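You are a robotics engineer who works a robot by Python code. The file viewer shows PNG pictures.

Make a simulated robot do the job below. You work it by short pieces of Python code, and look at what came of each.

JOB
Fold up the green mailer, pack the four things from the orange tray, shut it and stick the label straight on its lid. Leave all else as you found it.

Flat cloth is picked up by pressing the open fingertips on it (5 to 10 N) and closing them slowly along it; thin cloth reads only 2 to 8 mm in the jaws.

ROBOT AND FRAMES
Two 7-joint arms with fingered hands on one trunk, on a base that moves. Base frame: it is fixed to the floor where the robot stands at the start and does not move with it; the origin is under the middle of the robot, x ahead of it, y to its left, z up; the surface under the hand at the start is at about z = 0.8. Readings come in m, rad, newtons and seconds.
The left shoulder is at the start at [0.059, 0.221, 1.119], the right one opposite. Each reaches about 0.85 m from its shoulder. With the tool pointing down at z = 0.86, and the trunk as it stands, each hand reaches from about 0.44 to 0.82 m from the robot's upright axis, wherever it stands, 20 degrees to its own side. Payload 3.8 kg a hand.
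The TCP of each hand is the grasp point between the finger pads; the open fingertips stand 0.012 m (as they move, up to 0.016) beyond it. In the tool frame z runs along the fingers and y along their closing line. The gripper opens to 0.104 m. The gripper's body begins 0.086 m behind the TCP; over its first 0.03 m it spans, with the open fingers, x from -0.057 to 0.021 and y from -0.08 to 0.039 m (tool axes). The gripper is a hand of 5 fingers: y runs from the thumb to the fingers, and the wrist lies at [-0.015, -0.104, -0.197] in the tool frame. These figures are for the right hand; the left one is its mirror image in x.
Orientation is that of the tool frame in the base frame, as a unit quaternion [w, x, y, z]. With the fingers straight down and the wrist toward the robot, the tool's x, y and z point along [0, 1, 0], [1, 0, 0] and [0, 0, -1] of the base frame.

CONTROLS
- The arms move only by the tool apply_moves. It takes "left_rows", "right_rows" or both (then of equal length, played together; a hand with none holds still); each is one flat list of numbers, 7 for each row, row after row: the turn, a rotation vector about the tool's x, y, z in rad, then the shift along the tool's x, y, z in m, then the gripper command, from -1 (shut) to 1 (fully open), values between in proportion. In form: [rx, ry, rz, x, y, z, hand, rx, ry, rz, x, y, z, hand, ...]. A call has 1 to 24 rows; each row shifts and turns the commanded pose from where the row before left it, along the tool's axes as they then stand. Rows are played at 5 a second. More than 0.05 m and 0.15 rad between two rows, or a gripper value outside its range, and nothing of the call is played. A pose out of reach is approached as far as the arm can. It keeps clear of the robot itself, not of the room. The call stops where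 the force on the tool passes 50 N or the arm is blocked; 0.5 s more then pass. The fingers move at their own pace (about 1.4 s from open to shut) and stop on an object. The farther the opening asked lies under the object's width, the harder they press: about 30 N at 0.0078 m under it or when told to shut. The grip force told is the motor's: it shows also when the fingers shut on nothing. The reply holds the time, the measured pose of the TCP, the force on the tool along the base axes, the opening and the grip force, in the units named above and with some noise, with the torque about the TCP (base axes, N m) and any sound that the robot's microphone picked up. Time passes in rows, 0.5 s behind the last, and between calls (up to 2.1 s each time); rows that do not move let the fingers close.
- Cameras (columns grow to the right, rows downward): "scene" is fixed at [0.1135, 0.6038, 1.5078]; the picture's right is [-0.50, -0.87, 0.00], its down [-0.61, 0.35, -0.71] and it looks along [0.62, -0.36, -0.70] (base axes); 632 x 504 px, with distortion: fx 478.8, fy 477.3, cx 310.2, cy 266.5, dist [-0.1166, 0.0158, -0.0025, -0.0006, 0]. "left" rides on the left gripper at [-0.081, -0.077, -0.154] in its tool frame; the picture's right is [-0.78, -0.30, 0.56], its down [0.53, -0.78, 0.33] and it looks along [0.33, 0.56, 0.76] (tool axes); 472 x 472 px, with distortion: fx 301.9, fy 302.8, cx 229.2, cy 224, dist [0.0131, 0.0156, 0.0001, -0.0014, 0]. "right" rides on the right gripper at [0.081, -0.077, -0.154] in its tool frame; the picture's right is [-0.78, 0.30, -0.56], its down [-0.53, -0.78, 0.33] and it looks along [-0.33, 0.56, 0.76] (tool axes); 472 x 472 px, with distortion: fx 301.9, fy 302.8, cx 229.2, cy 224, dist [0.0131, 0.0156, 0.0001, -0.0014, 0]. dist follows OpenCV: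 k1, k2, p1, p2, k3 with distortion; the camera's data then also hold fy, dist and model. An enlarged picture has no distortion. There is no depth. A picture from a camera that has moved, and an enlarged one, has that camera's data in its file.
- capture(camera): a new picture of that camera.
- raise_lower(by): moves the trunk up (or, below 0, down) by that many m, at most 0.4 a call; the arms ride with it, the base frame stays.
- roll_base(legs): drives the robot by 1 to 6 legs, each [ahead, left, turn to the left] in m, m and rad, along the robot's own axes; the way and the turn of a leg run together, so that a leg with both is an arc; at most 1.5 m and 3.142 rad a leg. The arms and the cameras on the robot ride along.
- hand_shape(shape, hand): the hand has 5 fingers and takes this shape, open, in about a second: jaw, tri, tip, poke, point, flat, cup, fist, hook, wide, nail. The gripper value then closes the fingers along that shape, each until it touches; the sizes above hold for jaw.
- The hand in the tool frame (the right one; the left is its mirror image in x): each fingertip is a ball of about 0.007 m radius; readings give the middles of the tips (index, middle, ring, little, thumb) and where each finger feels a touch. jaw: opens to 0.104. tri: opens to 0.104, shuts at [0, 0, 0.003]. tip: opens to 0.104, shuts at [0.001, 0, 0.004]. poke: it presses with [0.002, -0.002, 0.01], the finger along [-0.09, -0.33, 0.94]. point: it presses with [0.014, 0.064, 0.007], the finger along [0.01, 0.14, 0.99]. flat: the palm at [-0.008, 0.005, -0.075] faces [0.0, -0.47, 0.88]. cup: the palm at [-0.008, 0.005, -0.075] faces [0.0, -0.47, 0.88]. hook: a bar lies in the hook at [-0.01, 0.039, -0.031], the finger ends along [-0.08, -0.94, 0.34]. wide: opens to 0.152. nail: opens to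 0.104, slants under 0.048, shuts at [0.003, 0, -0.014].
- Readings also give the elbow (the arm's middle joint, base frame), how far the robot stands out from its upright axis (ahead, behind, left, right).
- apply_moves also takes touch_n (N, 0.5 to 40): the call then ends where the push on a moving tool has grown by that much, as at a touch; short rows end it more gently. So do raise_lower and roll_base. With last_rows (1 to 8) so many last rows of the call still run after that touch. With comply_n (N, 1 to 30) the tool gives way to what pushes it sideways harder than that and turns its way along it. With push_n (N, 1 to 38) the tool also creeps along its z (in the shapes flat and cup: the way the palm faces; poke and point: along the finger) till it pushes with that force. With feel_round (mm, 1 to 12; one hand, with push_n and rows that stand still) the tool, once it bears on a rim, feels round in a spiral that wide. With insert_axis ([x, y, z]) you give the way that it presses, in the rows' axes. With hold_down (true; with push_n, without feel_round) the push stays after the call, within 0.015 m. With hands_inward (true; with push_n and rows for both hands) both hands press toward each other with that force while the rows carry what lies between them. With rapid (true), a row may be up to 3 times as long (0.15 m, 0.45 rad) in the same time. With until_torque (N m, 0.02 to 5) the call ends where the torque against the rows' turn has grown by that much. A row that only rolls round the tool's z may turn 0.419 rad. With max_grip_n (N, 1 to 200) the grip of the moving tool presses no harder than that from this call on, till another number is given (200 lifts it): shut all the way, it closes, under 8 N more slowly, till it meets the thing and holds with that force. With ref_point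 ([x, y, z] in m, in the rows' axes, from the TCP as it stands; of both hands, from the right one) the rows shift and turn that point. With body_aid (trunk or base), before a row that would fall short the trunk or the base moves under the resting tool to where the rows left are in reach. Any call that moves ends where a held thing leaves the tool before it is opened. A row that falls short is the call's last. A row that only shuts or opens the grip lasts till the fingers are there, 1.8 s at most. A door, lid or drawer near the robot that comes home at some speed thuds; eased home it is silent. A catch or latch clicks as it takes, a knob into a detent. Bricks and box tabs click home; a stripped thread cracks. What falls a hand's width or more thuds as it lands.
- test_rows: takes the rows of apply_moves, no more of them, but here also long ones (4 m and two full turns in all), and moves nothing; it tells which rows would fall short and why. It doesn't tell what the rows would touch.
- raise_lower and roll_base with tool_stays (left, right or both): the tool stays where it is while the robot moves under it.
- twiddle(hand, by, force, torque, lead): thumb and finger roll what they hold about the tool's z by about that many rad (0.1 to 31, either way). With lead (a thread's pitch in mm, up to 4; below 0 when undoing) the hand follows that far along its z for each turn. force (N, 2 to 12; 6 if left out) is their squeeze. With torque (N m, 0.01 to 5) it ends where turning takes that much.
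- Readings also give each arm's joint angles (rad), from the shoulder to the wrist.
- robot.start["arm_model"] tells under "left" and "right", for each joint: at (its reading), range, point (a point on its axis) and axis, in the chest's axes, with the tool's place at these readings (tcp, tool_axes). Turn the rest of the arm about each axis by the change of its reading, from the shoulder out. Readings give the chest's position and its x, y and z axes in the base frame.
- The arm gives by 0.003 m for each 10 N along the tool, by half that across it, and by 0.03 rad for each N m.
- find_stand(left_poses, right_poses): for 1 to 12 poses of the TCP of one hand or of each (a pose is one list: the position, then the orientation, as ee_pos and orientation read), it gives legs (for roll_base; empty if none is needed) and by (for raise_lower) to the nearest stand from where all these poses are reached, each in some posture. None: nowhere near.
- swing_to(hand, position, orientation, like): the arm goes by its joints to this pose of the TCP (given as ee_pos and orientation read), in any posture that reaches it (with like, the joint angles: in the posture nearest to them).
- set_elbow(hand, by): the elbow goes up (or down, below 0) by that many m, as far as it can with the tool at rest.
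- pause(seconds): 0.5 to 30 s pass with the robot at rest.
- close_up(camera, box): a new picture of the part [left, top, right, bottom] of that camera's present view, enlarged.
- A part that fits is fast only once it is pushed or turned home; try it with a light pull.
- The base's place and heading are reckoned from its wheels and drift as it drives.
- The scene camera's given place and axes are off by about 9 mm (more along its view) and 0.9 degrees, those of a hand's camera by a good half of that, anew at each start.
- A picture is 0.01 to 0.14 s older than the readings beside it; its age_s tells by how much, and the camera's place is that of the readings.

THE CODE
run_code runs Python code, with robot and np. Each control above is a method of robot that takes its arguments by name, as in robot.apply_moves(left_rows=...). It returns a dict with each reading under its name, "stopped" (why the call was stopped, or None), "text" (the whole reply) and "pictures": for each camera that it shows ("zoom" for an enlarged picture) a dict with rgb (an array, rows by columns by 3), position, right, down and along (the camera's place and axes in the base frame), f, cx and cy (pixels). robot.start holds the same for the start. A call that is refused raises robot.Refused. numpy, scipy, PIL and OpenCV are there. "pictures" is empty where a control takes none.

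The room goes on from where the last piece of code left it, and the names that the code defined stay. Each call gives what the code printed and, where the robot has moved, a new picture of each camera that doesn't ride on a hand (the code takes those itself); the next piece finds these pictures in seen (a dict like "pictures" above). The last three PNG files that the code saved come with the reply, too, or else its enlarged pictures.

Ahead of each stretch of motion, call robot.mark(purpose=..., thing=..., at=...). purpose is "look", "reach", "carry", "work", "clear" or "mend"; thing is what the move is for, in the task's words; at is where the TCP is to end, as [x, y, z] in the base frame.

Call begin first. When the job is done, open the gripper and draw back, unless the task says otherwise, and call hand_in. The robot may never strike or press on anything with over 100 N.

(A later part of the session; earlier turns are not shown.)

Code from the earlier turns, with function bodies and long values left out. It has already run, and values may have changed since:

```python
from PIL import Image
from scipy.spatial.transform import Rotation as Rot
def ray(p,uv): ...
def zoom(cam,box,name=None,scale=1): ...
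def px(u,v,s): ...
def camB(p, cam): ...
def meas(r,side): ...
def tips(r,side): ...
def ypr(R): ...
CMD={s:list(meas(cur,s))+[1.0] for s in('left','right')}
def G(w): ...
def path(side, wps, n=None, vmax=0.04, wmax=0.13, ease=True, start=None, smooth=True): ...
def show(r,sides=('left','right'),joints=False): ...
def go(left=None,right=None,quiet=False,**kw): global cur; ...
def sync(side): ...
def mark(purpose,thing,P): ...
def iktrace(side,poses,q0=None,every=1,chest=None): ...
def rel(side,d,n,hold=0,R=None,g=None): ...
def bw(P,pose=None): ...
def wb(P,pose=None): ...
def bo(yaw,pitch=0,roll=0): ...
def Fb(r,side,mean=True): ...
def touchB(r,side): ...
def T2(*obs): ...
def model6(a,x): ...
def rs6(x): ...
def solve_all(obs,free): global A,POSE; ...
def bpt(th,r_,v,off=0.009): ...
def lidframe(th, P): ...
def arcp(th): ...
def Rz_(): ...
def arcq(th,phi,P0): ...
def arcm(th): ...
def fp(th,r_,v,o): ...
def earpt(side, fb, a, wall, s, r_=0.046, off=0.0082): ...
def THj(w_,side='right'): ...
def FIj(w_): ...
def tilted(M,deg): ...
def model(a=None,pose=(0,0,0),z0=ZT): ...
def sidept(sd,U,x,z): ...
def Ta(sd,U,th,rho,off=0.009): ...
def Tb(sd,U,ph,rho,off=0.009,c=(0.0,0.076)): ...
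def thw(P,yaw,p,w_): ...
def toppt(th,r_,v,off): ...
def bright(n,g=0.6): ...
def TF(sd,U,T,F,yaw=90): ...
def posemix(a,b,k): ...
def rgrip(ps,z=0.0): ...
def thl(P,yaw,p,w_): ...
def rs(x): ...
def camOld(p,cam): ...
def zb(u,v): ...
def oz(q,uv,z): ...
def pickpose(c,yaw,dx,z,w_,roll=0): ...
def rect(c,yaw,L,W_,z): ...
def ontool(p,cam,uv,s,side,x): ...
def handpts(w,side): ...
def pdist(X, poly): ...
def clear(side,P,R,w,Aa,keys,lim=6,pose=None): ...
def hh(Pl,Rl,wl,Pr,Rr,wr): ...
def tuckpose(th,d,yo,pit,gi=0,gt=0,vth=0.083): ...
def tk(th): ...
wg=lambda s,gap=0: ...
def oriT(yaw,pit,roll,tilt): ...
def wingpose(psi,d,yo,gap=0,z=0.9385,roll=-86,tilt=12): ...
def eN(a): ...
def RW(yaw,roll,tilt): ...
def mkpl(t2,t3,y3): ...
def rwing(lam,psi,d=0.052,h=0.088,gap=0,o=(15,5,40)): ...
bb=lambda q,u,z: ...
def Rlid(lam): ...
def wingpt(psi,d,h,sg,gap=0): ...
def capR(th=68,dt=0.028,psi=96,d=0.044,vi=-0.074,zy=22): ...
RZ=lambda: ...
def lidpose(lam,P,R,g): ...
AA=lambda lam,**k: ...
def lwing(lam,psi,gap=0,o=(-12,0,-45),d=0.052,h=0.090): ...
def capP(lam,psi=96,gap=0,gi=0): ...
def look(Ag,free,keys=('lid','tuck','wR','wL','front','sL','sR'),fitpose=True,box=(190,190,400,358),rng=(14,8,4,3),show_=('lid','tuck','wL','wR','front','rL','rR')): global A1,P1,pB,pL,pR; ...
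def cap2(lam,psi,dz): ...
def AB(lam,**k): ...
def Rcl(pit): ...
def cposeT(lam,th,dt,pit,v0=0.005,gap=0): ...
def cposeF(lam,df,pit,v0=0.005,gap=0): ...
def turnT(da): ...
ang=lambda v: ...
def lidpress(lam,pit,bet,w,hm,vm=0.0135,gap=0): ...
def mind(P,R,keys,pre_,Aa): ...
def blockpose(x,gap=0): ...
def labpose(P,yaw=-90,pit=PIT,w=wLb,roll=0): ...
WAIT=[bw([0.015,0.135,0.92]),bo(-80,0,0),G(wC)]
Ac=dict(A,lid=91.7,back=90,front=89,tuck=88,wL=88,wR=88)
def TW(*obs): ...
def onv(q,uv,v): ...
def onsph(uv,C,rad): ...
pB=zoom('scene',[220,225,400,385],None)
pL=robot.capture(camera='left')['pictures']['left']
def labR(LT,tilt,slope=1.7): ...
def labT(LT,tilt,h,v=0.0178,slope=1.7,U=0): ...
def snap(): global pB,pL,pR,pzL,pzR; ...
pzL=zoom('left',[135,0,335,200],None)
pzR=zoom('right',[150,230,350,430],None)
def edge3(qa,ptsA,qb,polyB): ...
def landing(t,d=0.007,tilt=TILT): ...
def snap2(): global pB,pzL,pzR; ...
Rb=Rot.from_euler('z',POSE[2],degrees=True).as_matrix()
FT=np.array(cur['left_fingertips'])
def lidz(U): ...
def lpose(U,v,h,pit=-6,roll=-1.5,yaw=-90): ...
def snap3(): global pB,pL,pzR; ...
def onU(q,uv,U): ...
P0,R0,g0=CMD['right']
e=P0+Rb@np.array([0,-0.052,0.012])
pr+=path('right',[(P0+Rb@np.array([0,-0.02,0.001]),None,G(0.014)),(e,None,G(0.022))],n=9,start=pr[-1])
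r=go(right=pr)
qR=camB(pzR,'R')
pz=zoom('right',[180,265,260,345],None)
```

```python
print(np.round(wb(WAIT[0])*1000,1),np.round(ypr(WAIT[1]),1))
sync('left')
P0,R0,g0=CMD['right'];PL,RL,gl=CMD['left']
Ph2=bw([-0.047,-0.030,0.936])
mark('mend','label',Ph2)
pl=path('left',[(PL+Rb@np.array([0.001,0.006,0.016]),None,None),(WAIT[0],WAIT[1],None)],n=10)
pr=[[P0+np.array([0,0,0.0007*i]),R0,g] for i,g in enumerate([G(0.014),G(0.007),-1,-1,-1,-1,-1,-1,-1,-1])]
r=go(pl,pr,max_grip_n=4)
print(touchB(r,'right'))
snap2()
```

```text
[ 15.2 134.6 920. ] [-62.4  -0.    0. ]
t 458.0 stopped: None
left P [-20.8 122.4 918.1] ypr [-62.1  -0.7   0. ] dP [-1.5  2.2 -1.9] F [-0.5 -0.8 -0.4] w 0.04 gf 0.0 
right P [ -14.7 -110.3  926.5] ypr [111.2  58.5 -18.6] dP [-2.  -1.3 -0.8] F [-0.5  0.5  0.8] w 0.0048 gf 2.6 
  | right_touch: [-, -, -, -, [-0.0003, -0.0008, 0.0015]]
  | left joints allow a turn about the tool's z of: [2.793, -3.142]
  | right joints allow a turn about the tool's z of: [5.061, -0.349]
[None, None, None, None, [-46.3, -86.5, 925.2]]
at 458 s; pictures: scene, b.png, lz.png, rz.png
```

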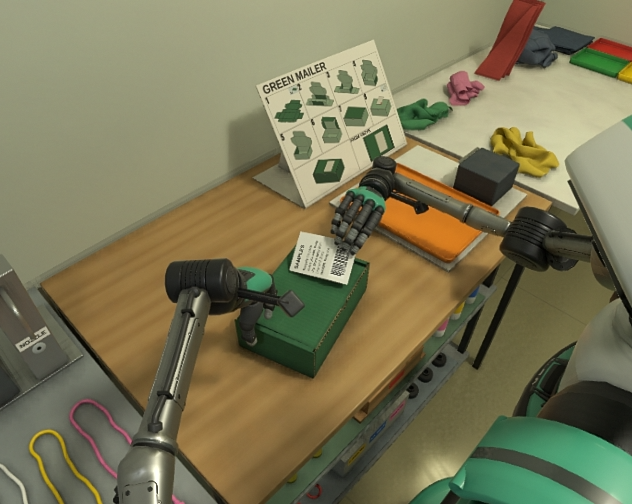

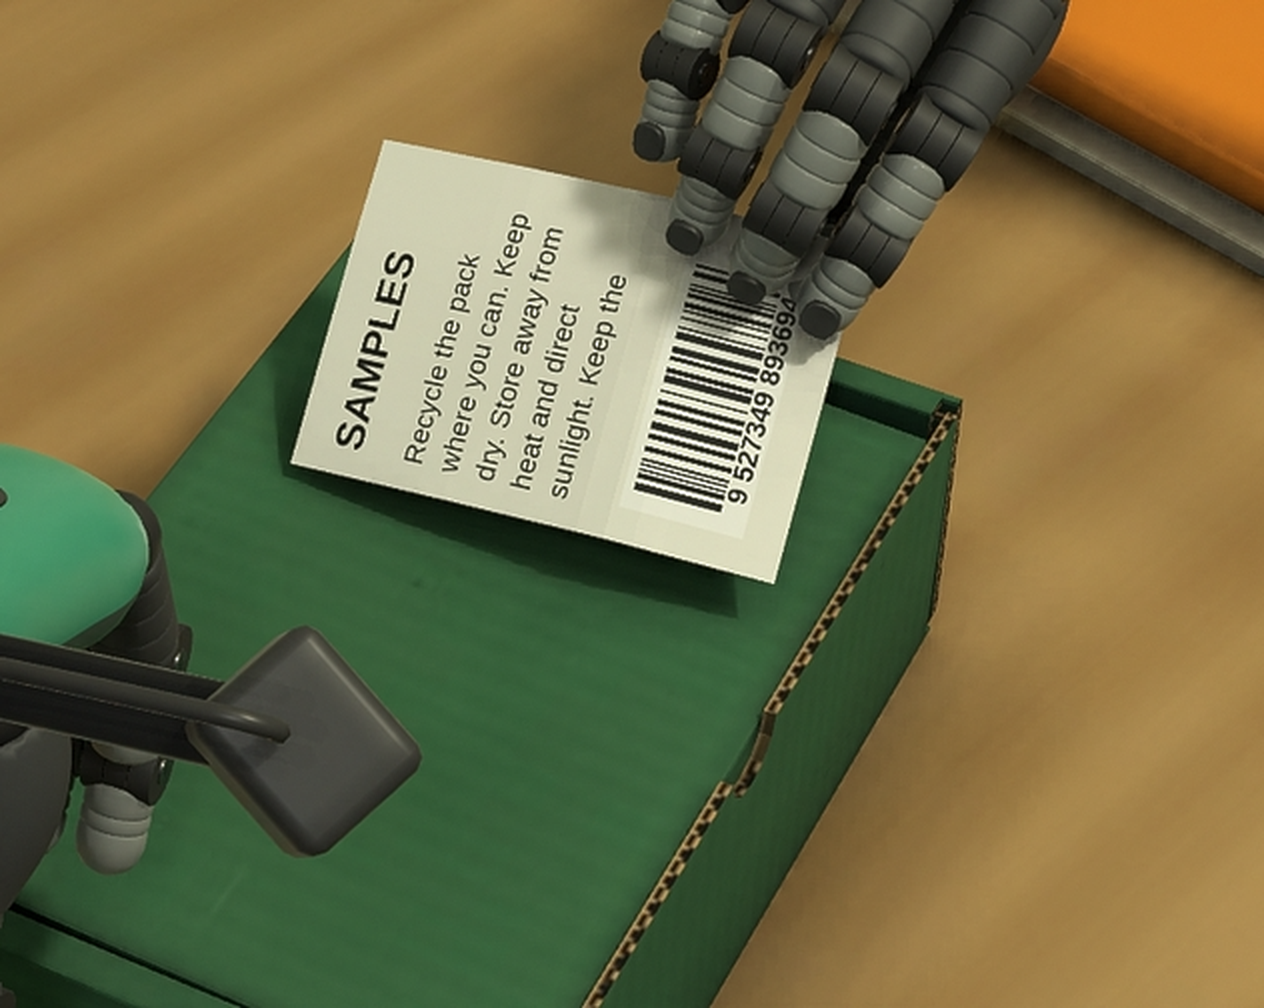

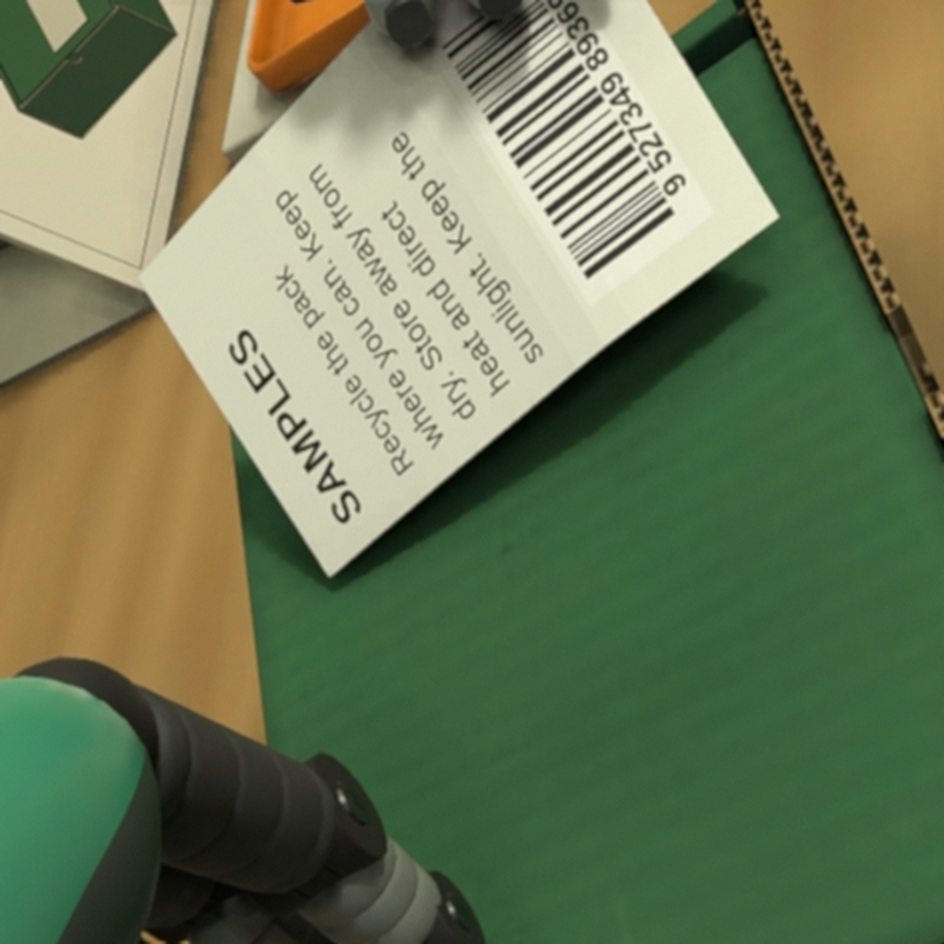

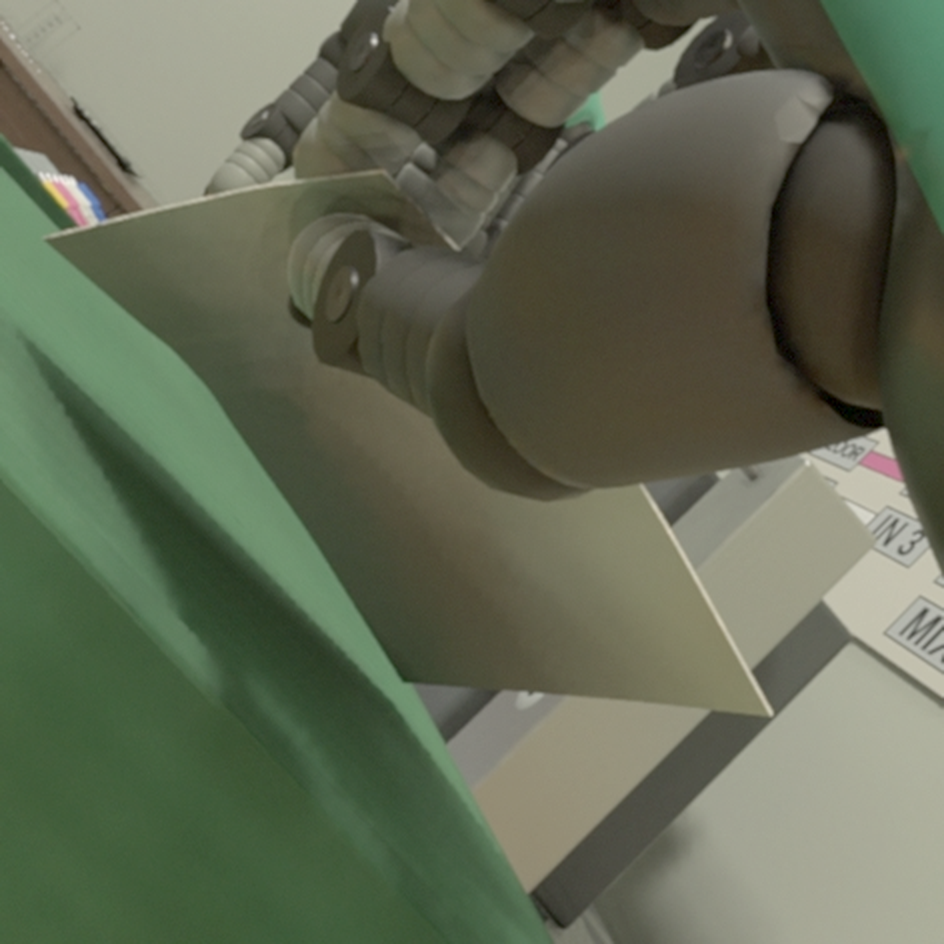

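```python
r=robot.pause(seconds=0.5);cur=r;show(r);print(r['right_fingertips'])
snap2()
```

```text
t 458.5 stopped: None
left P [-20.8 121.7 920.1] ypr [-62.1  -0.7   0. ] dP [-1.5  1.4  0.1] F [-0.1 -0.2  0.2] w 0.04 gf 0.1 
right P [ -14.7 -110.1  926.5] ypr [111.2  58.5 -18.6] dP [-2.  -1.  -0.8] F [-0.3 -0.6  0.1] w 0.0027 gf 2.5 
  | left_mean force: [-0.06, 0.39, -0.12]
  | right_mean force: [0.16, 0.01, 0.34]
  | right_touch: [[0.0078, 0.0012, 0.004], -, -, -, [-0.0007, 0.0007, 0.0026]]
[[0.0055, 0.0088, 0.0041], [-0.0115, 0.0088, 0.0038], [-0.0273, 0.0043, -0.0003], [-0.0428, 0.0059, -0.0118], [0.0011, -0.0068, 0.0021]]
at 458 s; pictures: scene, b.png, lz.png, rz.png
```

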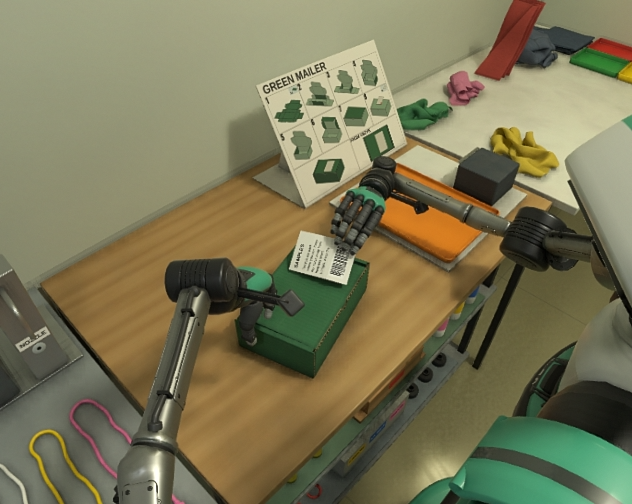

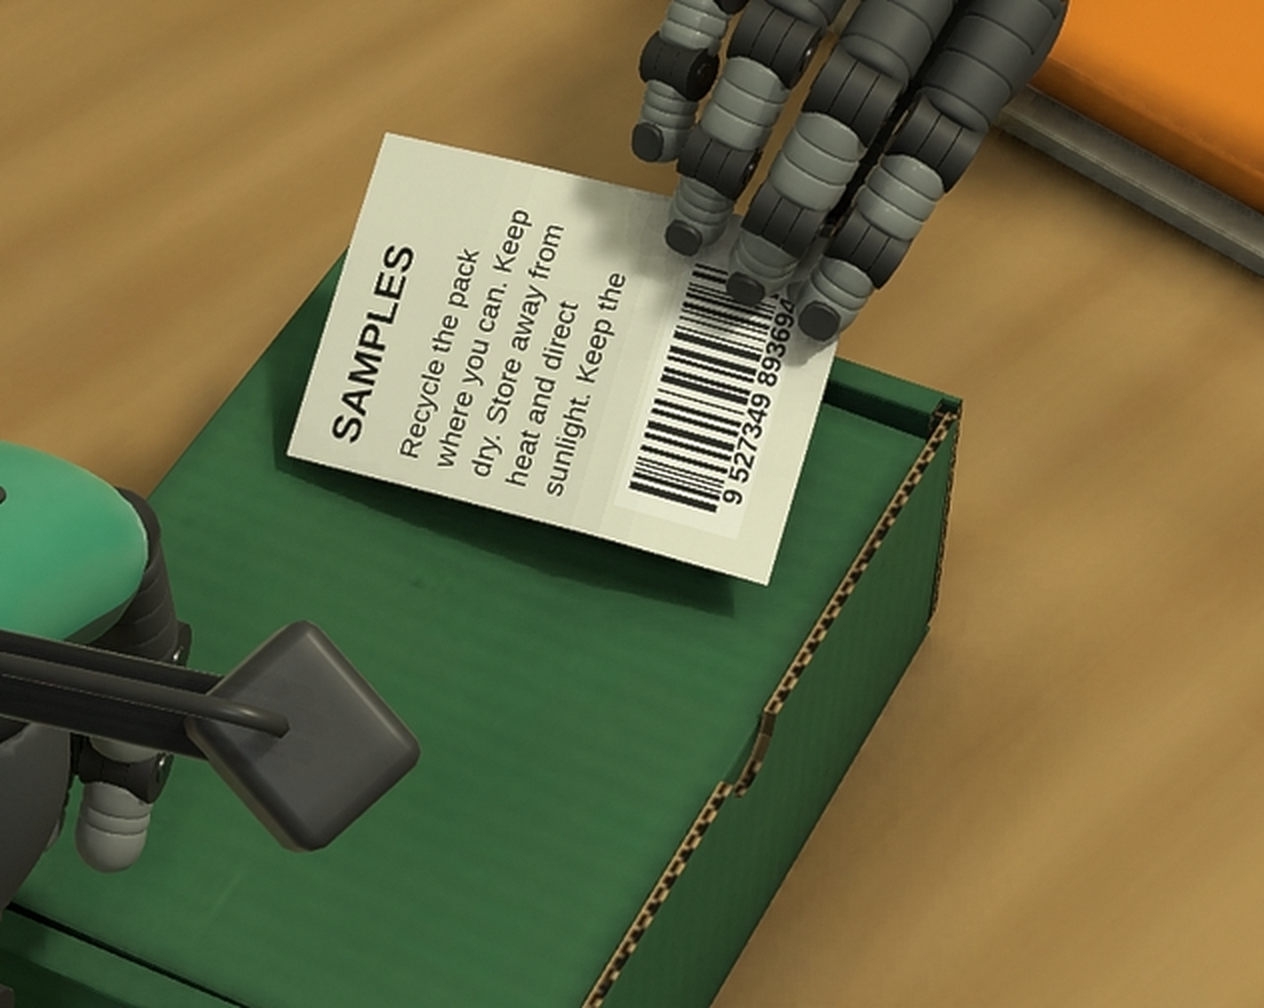

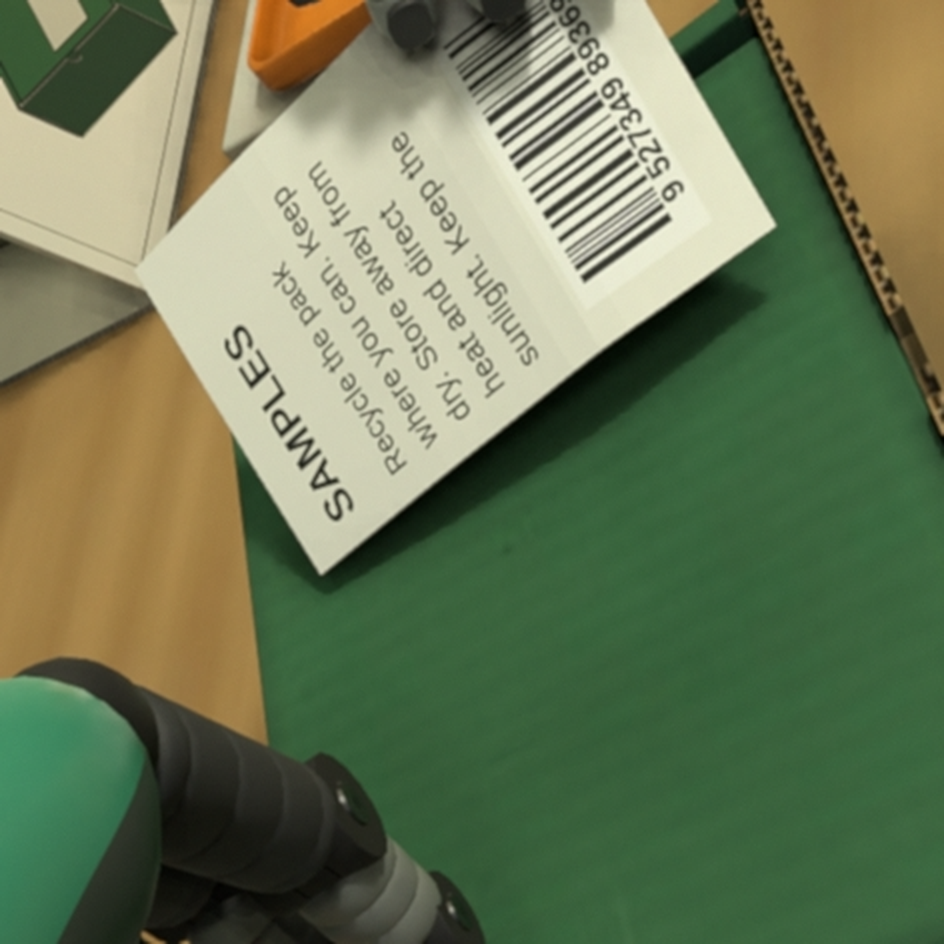

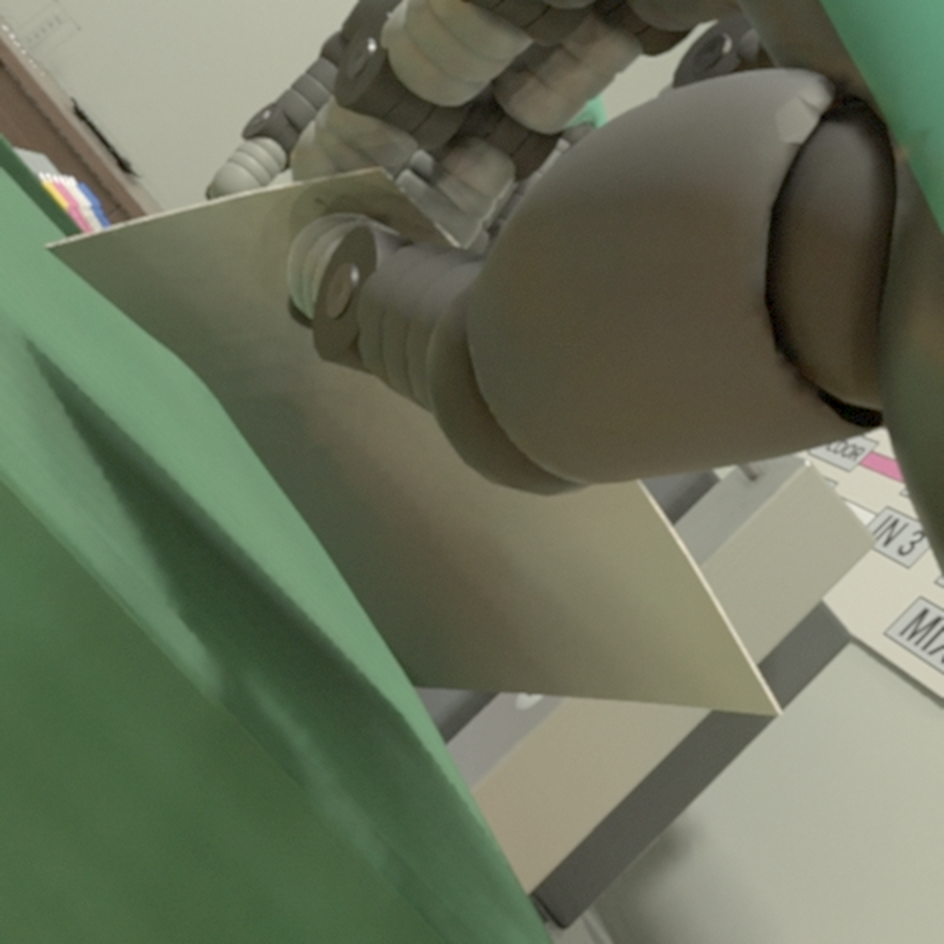

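```python
O3={'bF':[(pB,'S',2,(767,585)),(pzL,'L',2,(776,225)),(pzR,'R',2,(46,247))],
    'cF':[(pB,'S',2,(287,454)),(pzL,'L',2,(321,575)),(pzR,'R',2,(414,687))],
    'cN':[(pB,'S',2,(387,132)),(pzL,'L',2,(134,268)),(pzR,'R',2,(783,715))]}
C3={k:T2(*o)[0] for k,o in O3.items()};print({k:T2(*o) for k,o in O3.items()})
qS=camB(pB,'S');qR=camB(pzR,'R');qL=camB(pzL,'L')
E=edge3(qR,[(46,247),(110,301),(185,363),(260,465),(330,565),(414,687)],qS,[(790,590),(767,585),(600,540),(445,498),(287,454),(260,447)])
print(np.round(E,1))
S_=edge3(qR,[(46,247),(130,222),(215,199),(295,182)],qS,[(760,608),(767,585),(803,460),(838,340),(860,270)])
print(np.round(S_,1))
Pm,Rm=meas(r,'right');print(np.round(wb(Pm)*1000,1))
o=wb(qR['position'])*1000;d=Rb.T@ray(qR,px(383,168,2))[0];d/=np.linalg.norm(d)
b=d@(o-C3['bF']);c=(o-C3['bF'])@(o-C3['bF'])-75.6**2;bNn=o+d*(-b-np.sqrt(b*b-c));print('bN',np.round(bNn,1),np.linalg.norm(bNn-C3['cN']))
```

```text
{'bF': (array([-62.1, -36.7, 886.1]), np.float64(3.0)), 'cF': (array([ 49.9, -27.8, 882.3]), np.float64(0.7)), 'cN': (array([ 56. , -88.5, 927.8]), np.float64(0.6))}
[[-61.1 -36.1 886.4]
 [-46.2 -33.  888. ]
 [-27.7 -29.  890.1]
 [ -3.8 -28.2 888.1]
 [ 19.9 -28.  885.6]
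 [ 49.9 -27.9 882.4]]
[[-62.1 -41.  887. ]
 [-60.5 -57.2 900.5]
 [-58.9 -72.7 912.5]
 [-57.5 -86.6 922.1]]
[-46.9 -87.2 926.5]
bN [-54.3 -96.6 931.5] 110.63918866130362
at 458 s; pictures: none, as the robot has not moved
```

```python
def unit(v): v=np.array(v,float);return v/np.linalg.norm(v)
a1=unit([33.4,7.1,3.7]);ch=unit(C3['cF']-C3['bF']);a=unit(0.55*a1+0.45*ch)
s=np.array([-7.8,60,-45.4]);s=unit(s-a*(a@s))
Ft=Rm.T@Rb@np.stack([a,s,np.cross(a,s)],1)      # label frame in the tool frame
PT=np.array([0,0,0.003])
LT3={k:Rm.T@(bw(v/1000)-Pm) for k,v in dict(C3,bN=bNn).items()}
def lab2(U,v,h,tilt,yaw=0,slope=2.2):
    A=Rot.from_euler('ZY',[yaw,-slope],degrees=True).as_matrix()@Rot.from_euler('x',-tilt,degrees=True).as_matrix()
    R=Rb@A@Ft.T
    return (bw([U,v,lidz(U)+h])-R@PT,R,None)
for tilt,h in [(47,0.021),(44,0.023),(50,0.020)]:
    P,R,_=lab2(-0.047,-0.039,h,tilt);print(tilt,np.round(ypr(R),1),np.round(wb(P)*1000,1),clear('right',P,R,0.003,Ac,['lid','rR','sR','front'],lim=14)[:4])
    print('  tips',np.round(np.array([wb(P+R@np.array(t)) for t in r['right_fingertips']])*1000).tolist())
W_=[lab2(-0.047,-0.052,0.066,44),lab2(-0.047,-0.026,0.056,47),lab2(-0.047,-0.031,0.038,47),lab2(-0.047,-0.039,0.022,47)]
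pr=path('right',W_,vmax=0.008,wmax=0.06)
print(len(pr))
for p in pr[::2]+[pr[-1]]: print(np.round(wb(p[0])*1000),{k:np.round(wb(p[0]+p[1]@v)*1000).tolist() for k,v in LT3.items() if k in('bF','cF')})
iktrace('right',pr,every=6)
```

```text
47 [105.5  47.8 -18.8] [-47.7 -41.2 896.6] [(3.7, 't0.6', 'lid'), (3.7, 't1.0', 'lid'), (5.3, 't1.6', 'rR'), (5.3, 't2.0', 'rR')]
  tips [[-54.0, -32.0, 898.0], [-38.0, -33.0, 904.0], [-23.0, -39.0, 909.0], [-11.0, -47.0, 922.0], [-47.0, -44.0, 890.0]]
44 [104.6  51.  -18.7] [-47.7 -41.3 898.5] [(3.7, 't1.6', 'rR'), (3.7, 't2.0', 'rR'), (3.8, 't0.6', 'lid'), (3.8, 't1.0', 'lid')]
  tips [[-54.0, -32.0, 901.0], [-38.0, -33.0, 906.0], [-23.0, -40.0, 911.0], [-11.0, -48.0, 924.0], [-47.0, -44.0, 892.0]]
50 [106.4  44.7 -18.8] [-47.7 -41.1 895.7] [(4.6, 't0.6', 'lid'), (4.6, 't1.0', 'lid'), (7.8, 't1.5', 'rR'), (7.8, 't2.0', 'rR')]
  tips [[-54.0, -32.0, 897.0], [-38.0, -32.0, 903.0], [-23.0, -38.0, 908.0], [-11.0, -45.0, 921.0], [-47.0, -44.0, 889.0]]
15
[-45. -84. 930.] {'bF': [-60.0, -34.0, 889.0], 'cF': [52.0, -26.0, 885.0]}
[-47. -72. 937.] {'bF': [-58.0, -23.0, 894.0], 'cF': [54.0, -22.0, 890.0]}
[-48. -58. 941.] {'bF': [-56.0, -11.0, 896.0], 'cF': [56.0, -18.0, 892.0]}
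[-48. -42. 940.] {'bF': [-55.0, 4.0, 892.0], 'cF': [57.0, -5.0, 889.0]}
[-48. -29. 933.] {'bF': [-55.0, 16.0, 884.0], 'cF': [57.0, 7.0, 881.0]}
[-48. -31. 920.] {'bF': [-55.0, 13.0, 871.0], 'cF': [57.0, 4.0, 868.0]}
[-48. -37. 905.] {'bF': [-55.0, 8.0, 857.0], 'cF': [57.0, -2.0, 854.0]}
[-48. -41. 898.] {'bF': [-55.0, 3.0, 849.0], 'cF': [57.0, -6.0, 846.0]}
[-48. -41. 898.] {'bF': [-55.0, 3.0, 849.0], 'cF': [57.0, -6.0, 846.0]}
0 [-0.014 -0.107  0.93 ] [111.  58. -19.] e0.000 [ 0.99  0.43 -0.47  0.96  2.3  -1.85 -1.8 ] elb [-0.26 -0.33  0.95] wr [ 0.07 -0.31  0.95] d0.577
6 [-0.029 -0.067  0.94 ] [105.  50. -19.] e0.000 [ 0.81  0.46 -0.36  1.37  2.12 -1.59 -1.61] elb [-0.29 -0.34  0.92] wr [ 0.03 -0.28  0.99] d0.518
12 [-0.03  -0.062  0.905] [106.  48. -19.] e0.000 [ 0.79  0.45 -0.4   1.35  2.09 -1.58 -1.68] elb [-0.29 -0.34  0.92] wr [ 0.02 -0.27  0.96] d0.522
14 [-0.029 -0.066  0.898] [106.  48. -19.] e0.000 [ 0.79  0.46 -0.41  1.32  2.09 -1.58 -1.71] elb [-0.3  -0.34  0.92] wr [ 0.03 -0.28  0.95] d0.526
at 458 s; pictures: none, as the robot has not moved
```

```python
TL=49
W_=[lab2(-0.046,-0.050,0.068,44),lab2(-0.046,-0.018,0.062,TL),lab2(-0.046,-0.0245,0.047,TL),lab2(-0.046,-0.032,0.035,TL),lab2(-0.046,-0.038,0.0228,TL)]
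pr=path('right',W_[:2],vmax=0.014,wmax=0.06)
pr2=path('right',W_[2:],vmax=0.006,start=pr[-1],ease=False)
print(len(pr),len(pr2))
for p in pr+pr2: print(np.round(wb(p[0])*1000),{k:np.round(wb(p[0]+p[1]@v)*1000).tolist() for k,v in LT3.items() if k in('bF','cF')})
mark('mend','label',W_[-1][0])
r=go(right=pr+pr2)
print(np.round(wb(meas(r,'right')[0])*1000,1),touchB(r,'right'))
snap2()
```

```text
8 8
[-45. -84. 930.] {'bF': [-59.0, -33.0, 889.0], 'cF': [53.0, -26.0, 886.0]}
[-46. -77. 936.] {'bF': [-58.0, -28.0, 893.0], 'cF': [54.0, -24.0, 889.0]}
[-46. -68. 941.] {'bF': [-57.0, -20.0, 897.0], 'cF': [56.0, -21.0, 893.0]}
[-47. -58. 943.] {'bF': [-55.0, -11.0, 898.0], 'cF': [57.0, -17.0, 894.0]}
[-47. -48. 943.] {'bF': [-54.0, -2.0, 896.0], 'cF': [58.0, -11.0, 893.0]}
[-47. -36. 942.] {'bF': [-54.0, 9.0, 893.0], 'cF': [58.0, -1.0, 890.0]}
[-47. -26. 940.] {'bF': [-54.0, 18.0, 890.0], 'cF': [58.0, 8.0, 887.0]}
[-47. -20. 938.] {'bF': [-54.0, 23.0, 887.0], 'cF': [58.0, 13.0, 885.0]}
[-47. -22. 933.] {'bF': [-54.0, 21.0, 882.0], 'cF': [58.0, 11.0, 880.0]}
[-47. -24. 927.] {'bF': [-54.0, 18.0, 877.0], 'cF': [58.0, 9.0, 875.0]}
[-47. -27. 923.] {'bF': [-54.0, 16.0, 872.0], 'cF': [58.0, 6.0, 870.0]}
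[-47. -30. 918.] {'bF': [-54.0, 13.0, 867.0], 'cF': [58.0, 3.0, 865.0]}
[-47. -33. 913.] {'bF': [-54.0, 10.0, 863.0], 'cF': [58.0, 0.0, 860.0]}
[-47. -35. 908.] {'bF': [-54.0, 7.0, 858.0], 'cF': [58.0, -2.0, 855.0]}
[-47. -38. 904.] {'bF': [-54.0, 5.0, 853.0], 'cF': [58.0, -5.0, 851.0]}
[-47. -40. 899.] {'bF': [-54.0, 3.0, 848.0], 'cF': [58.0, -7.0, 846.0]}
t 462.1 stopped: None
right P [-29.1 -65.4 897.7] ypr [106.   45.6 -18.7] dP [-1.  -0.4 -0.8] F [-0.  -0.5  0. ] w 0.0 gf 3.9 
  | right_touch: [[0.0067, 0.0013, 0.0035], [-0.0097, -0.0014, 0.0033], [-0.0263, -0.0034, -0.0005], -, [-0.0001, 0.0002, 0.003]]
  | right joints allow a turn about the tool's z of: [1.396, -1.571]
[-47.8 -40.3 897.7] [[-53.6, -36.8, 894.1], [-37.5, -39.0, 897.7], [-22.2, -43.4, 904.2], None, [-47.0, -38.0, 895.9]]
at 462 s; pictures: scene, b.png, lz.png, rz.png
```

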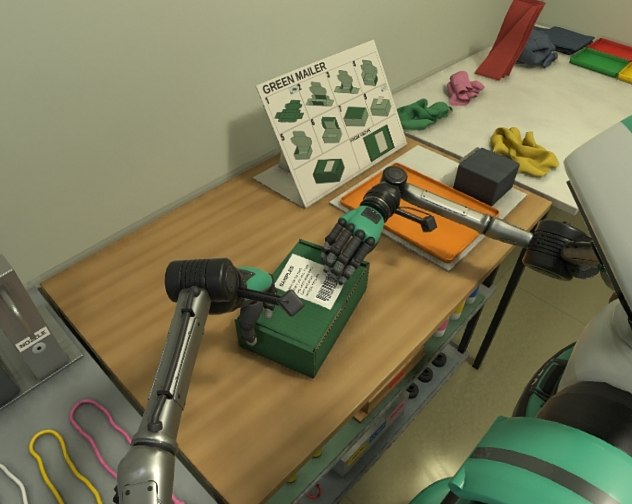

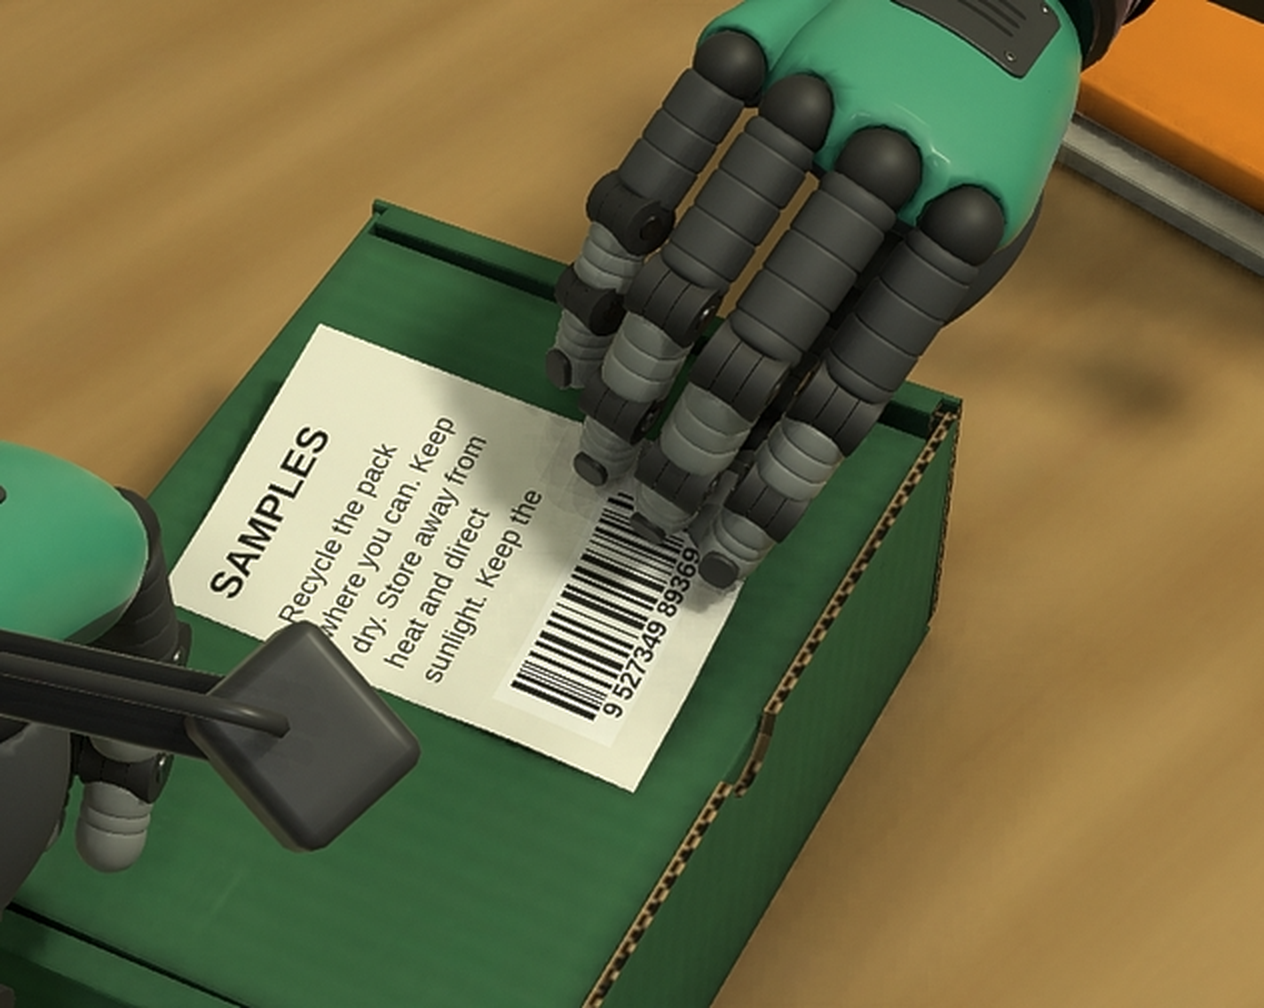

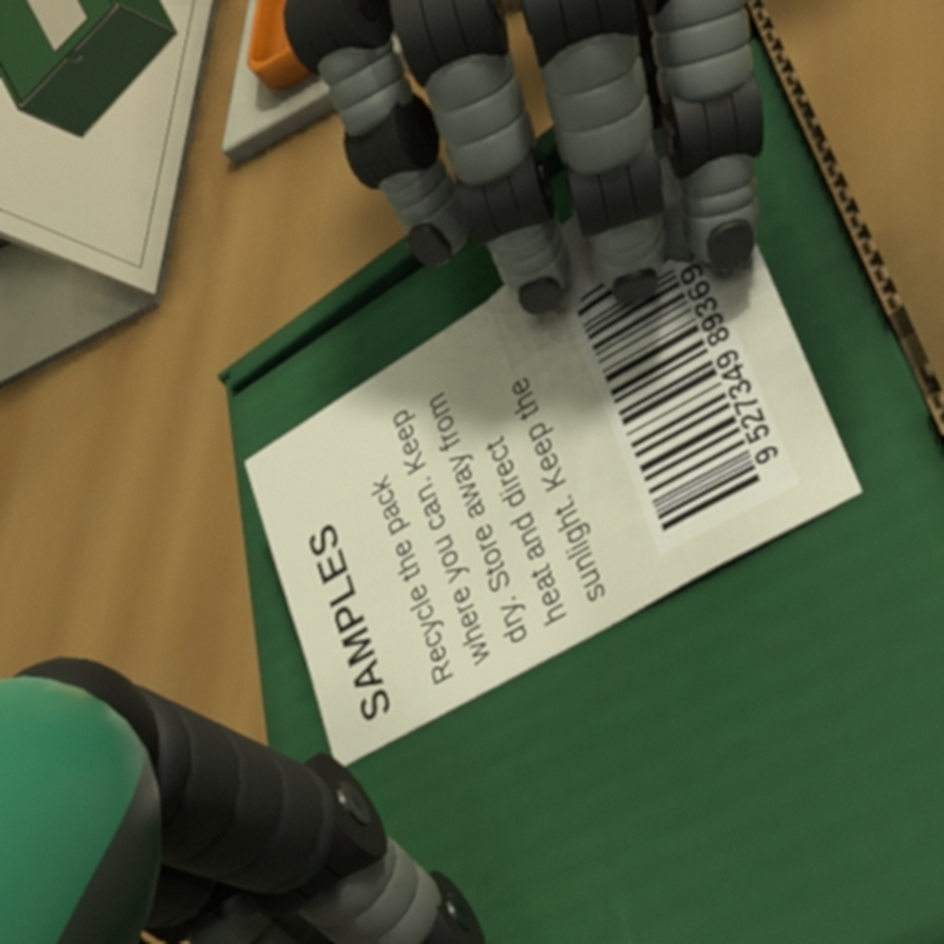

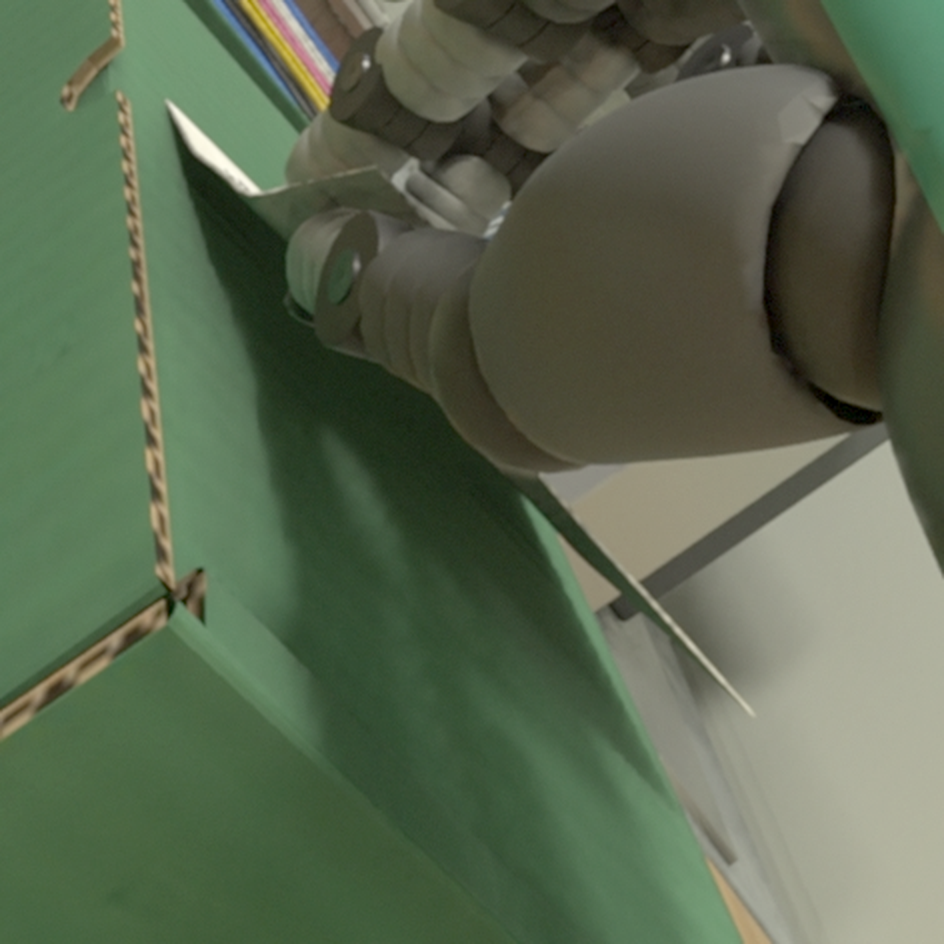

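```python
qS=camB(pB,'S');qR=camB(pzR,'R');qL=camB(pzL,'L')
print('bF',T2((pB,'S',2,(635,792)),(pzL,'L',2,(862,491)),(pzR,'R',2,(166,98))))
print('cN',T2((pB,'S',2,(320,324)),(pzL,'L',2,(244,462)),(pzR,'R',2,(756,717))))
print('S',bb(qS,(635,792),0.8745),bb(qS,(177,604),0.8785),'L',bb(qL,(862,491),0.8745),bb(qL,(345,765),0.8785),bb(qL,(336,752),0.879))
S_=edge3(qR,[(166,98),(187,148),(243,194)],qS,[(625,812),(635,792),(690,690),(742,590)]);print(np.round(S_,1))
def FTw(w):
    f=FT.copy();f[:3,1]+=(w-0.041)/2;f[3,1]+=(w-0.041)/2*0.9;f[3,2]-=(w-0.041)*0.12;f[4,1]-=(w-0.041)/2;return f
def lp(U,v,h,w=0.08,pit=-6,roll=-1.5,yaw=-90):
    R=bo(yaw,pit,roll);return (bw([U,v,lidz(U)+0.0072+0.002+h])-R@FTw(w)[1],R,G(w))
for w in (0.07,0.08,0.09):
  for pit in (-4,-6):
    for U,v in [(0.008,0.005),(0.038,0.004),(-0.03,0.005)]:
        P,R,_=lp(U,v,0,w,pit);print(w,pit,U,hh(P,R,w,CMD['right'][0],CMD['right'][1],0.0),np.round(wb(P+R@FTw(w)[4])*1000),clear('left',P,R,w,Ac,['rL'],lim=14)[:1])
```

```text
bF (array([-57.9,  19.2, 873.9]), np.float64(1.0))
cN (array([ 55.1, -53.8, 897.4]), np.float64(2.4))
S [-58.6  19.6 874.5] [ 51.   19.8 878.5] L [-57.6  19.9 874.5] [ 53.   20.1 878.5] [ 54.4  16.3 879. ]
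[[-58.4  17.5 874.5]
 [-57.8  -3.9 876.4]
 [-58.3 -29.7 883.9]]
0.07 -4 0.008 (0.02, 'i2', 'r0') [ -3.  90. 892.] []
0.07 -4 0.038 (0.038, 'i1', 'l0') [ 27.  89. 894.] []
0.07 -4 -0.03 (0.003, 'm1', 'm0') [-41.  90. 891.] []
0.07 -6 0.008 (0.018, 'i1', 'r0') [ -2.  89. 895.] []
0.07 -6 0.038 (0.037, 'i1', 'l0') [ 28.  88. 896.] []
0.07 -6 -0.03 (0.002, 'm1', 'm0') [-40.  89. 894.] []
0.08 -4 0.008 (0.023, 'i1', 'r0') [ -2. 100. 893.] [(9.6, 't0.0', 'rL')]
0.08 -4 0.038 (0.041, 'i1', 'r0') [ 28.  99. 894.] [(11.2, 't0.0', 'rL')]
0.08 -4 -0.03 (0.006, 'm1', 'm0') [-40. 100. 891.] [(8.4, 't0.0', 'rL')]
0.08 -6 0.008 (0.022, 'i2', 'r0') [ -2.  99. 896.] [(12.7, 't0.0', 'rL')]
0.08 -6 0.038 (0.04, 'i1', 'r0') [ 28.  98. 898.] []
0.08 -6 -0.03 (0.005, 'm1', 'm0') [-40.  99. 895.] [(11.3, 't0.0', 'rL')]
0.09 -4 0.008 (0.026, 'i1', 'r0') [ -2. 110. 894.] [(7.4, 't0.0', 'rL')]
0.09 -4 0.038 (0.043, 'i1', 'r0') [ 28. 109. 895.] [(8.7, 't0.0', 'rL')]
0.09 -4 -0.03 (0.01, 'm2', 'm0') [-40. 110. 892.] [(5.9, 't0.0', 'rL')]
0.09 -6 0.008 (0.025, 'i1', 'r0') [ -2. 109. 897.] [(11.1, 't0.0', 'rL')]
0.09 -6 0.038 (0.042, 'i1', 'r0') [ 28. 108. 899.] [(12.3, 't0.0', 'rL')]
0.09 -6 -0.03 (0.009, 'm2', 'm0') [-40. 109. 896.] [(9.6, 't0.0', 'rL')]
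at 462 s; pictures: none, as the robot has not moved
```

```python
WL=0.085
a=lp(0.037,0.002,0.022,WL,-5,-3);b=lp(0.037,-0.001,0.004,WL,-5,-3);c=lp(0.037,-0.001,-0.0075,WL,-5,-3)
pl=path('left',[a],vmax=0.018)
pl+=path('left',[b],start=pl[-1],n=3,ease=False)
print(min(hh(p[0],p[1],(p[2]+1)*0.052,CMD['right'][0],CMD['right'][1],0.0) for p in pl),[clear('left',p[0],p[1],(p[2]+1)*0.052,Ac,['rL'],lim=10)[:1] for p in pl])
mark('work','label',lp(0.037,-0.001,0,WL,-5,-3)[0])
pl+=path('left',[c],start=pl[-1],n=4,ease=False);pl+=[pl[-1]]*3
r=go(left=pl)
print(np.round(wb(tips(r,'left'))*1000,1),touchB(r,'left'),Fb(r,'left'),Fb(r,'right'))
snap3()
```

```text
(0.038, 'i1', 'r0') [[], [], [], [], [], [], [], [], [], []]
t 465.5 stopped: None
left P [ 15.1  41.2 892.3] ypr [-72.9  -4.3  -2.8] dP [-1.6  0.1  4.8] F [-1.4  0.7 12.8] w 0.086 gf 0.1 
  | left_mean force: [-1.3, 0.03, 12.48]
  | left_touch: [-, [0.0152, 0.0486, 0.0111], -, -, -]
  | right_mean force: [0.64, 0.97, -0.15]
  | right_touch: [[0.0057, 0.0003, 0.0045], -, [-0.0273, -0.0031, -0.0003], -, [-0.0008, -0.0007, 0.0032]]
  | left joints allow a turn about the tool's z of: [1.222, -3.316]
[[ 1.890e+01 -4.000e-01  8.850e+02]
 [ 3.590e+01  1.300e+00  8.851e+02]
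 [ 5.220e+01 -2.000e-01  8.873e+02]
 [ 6.760e+01 -9.000e-01  9.011e+02]
 [ 2.550e+01  9.950e+01  8.930e+02]] [None, [40.0, 1.4, 876.9], None, None, None] [-1.07  0.74 12.48] [ 1.07  0.46 -0.15]
at 466 s; pictures: scene, b.png, lz.png, rz.png
```

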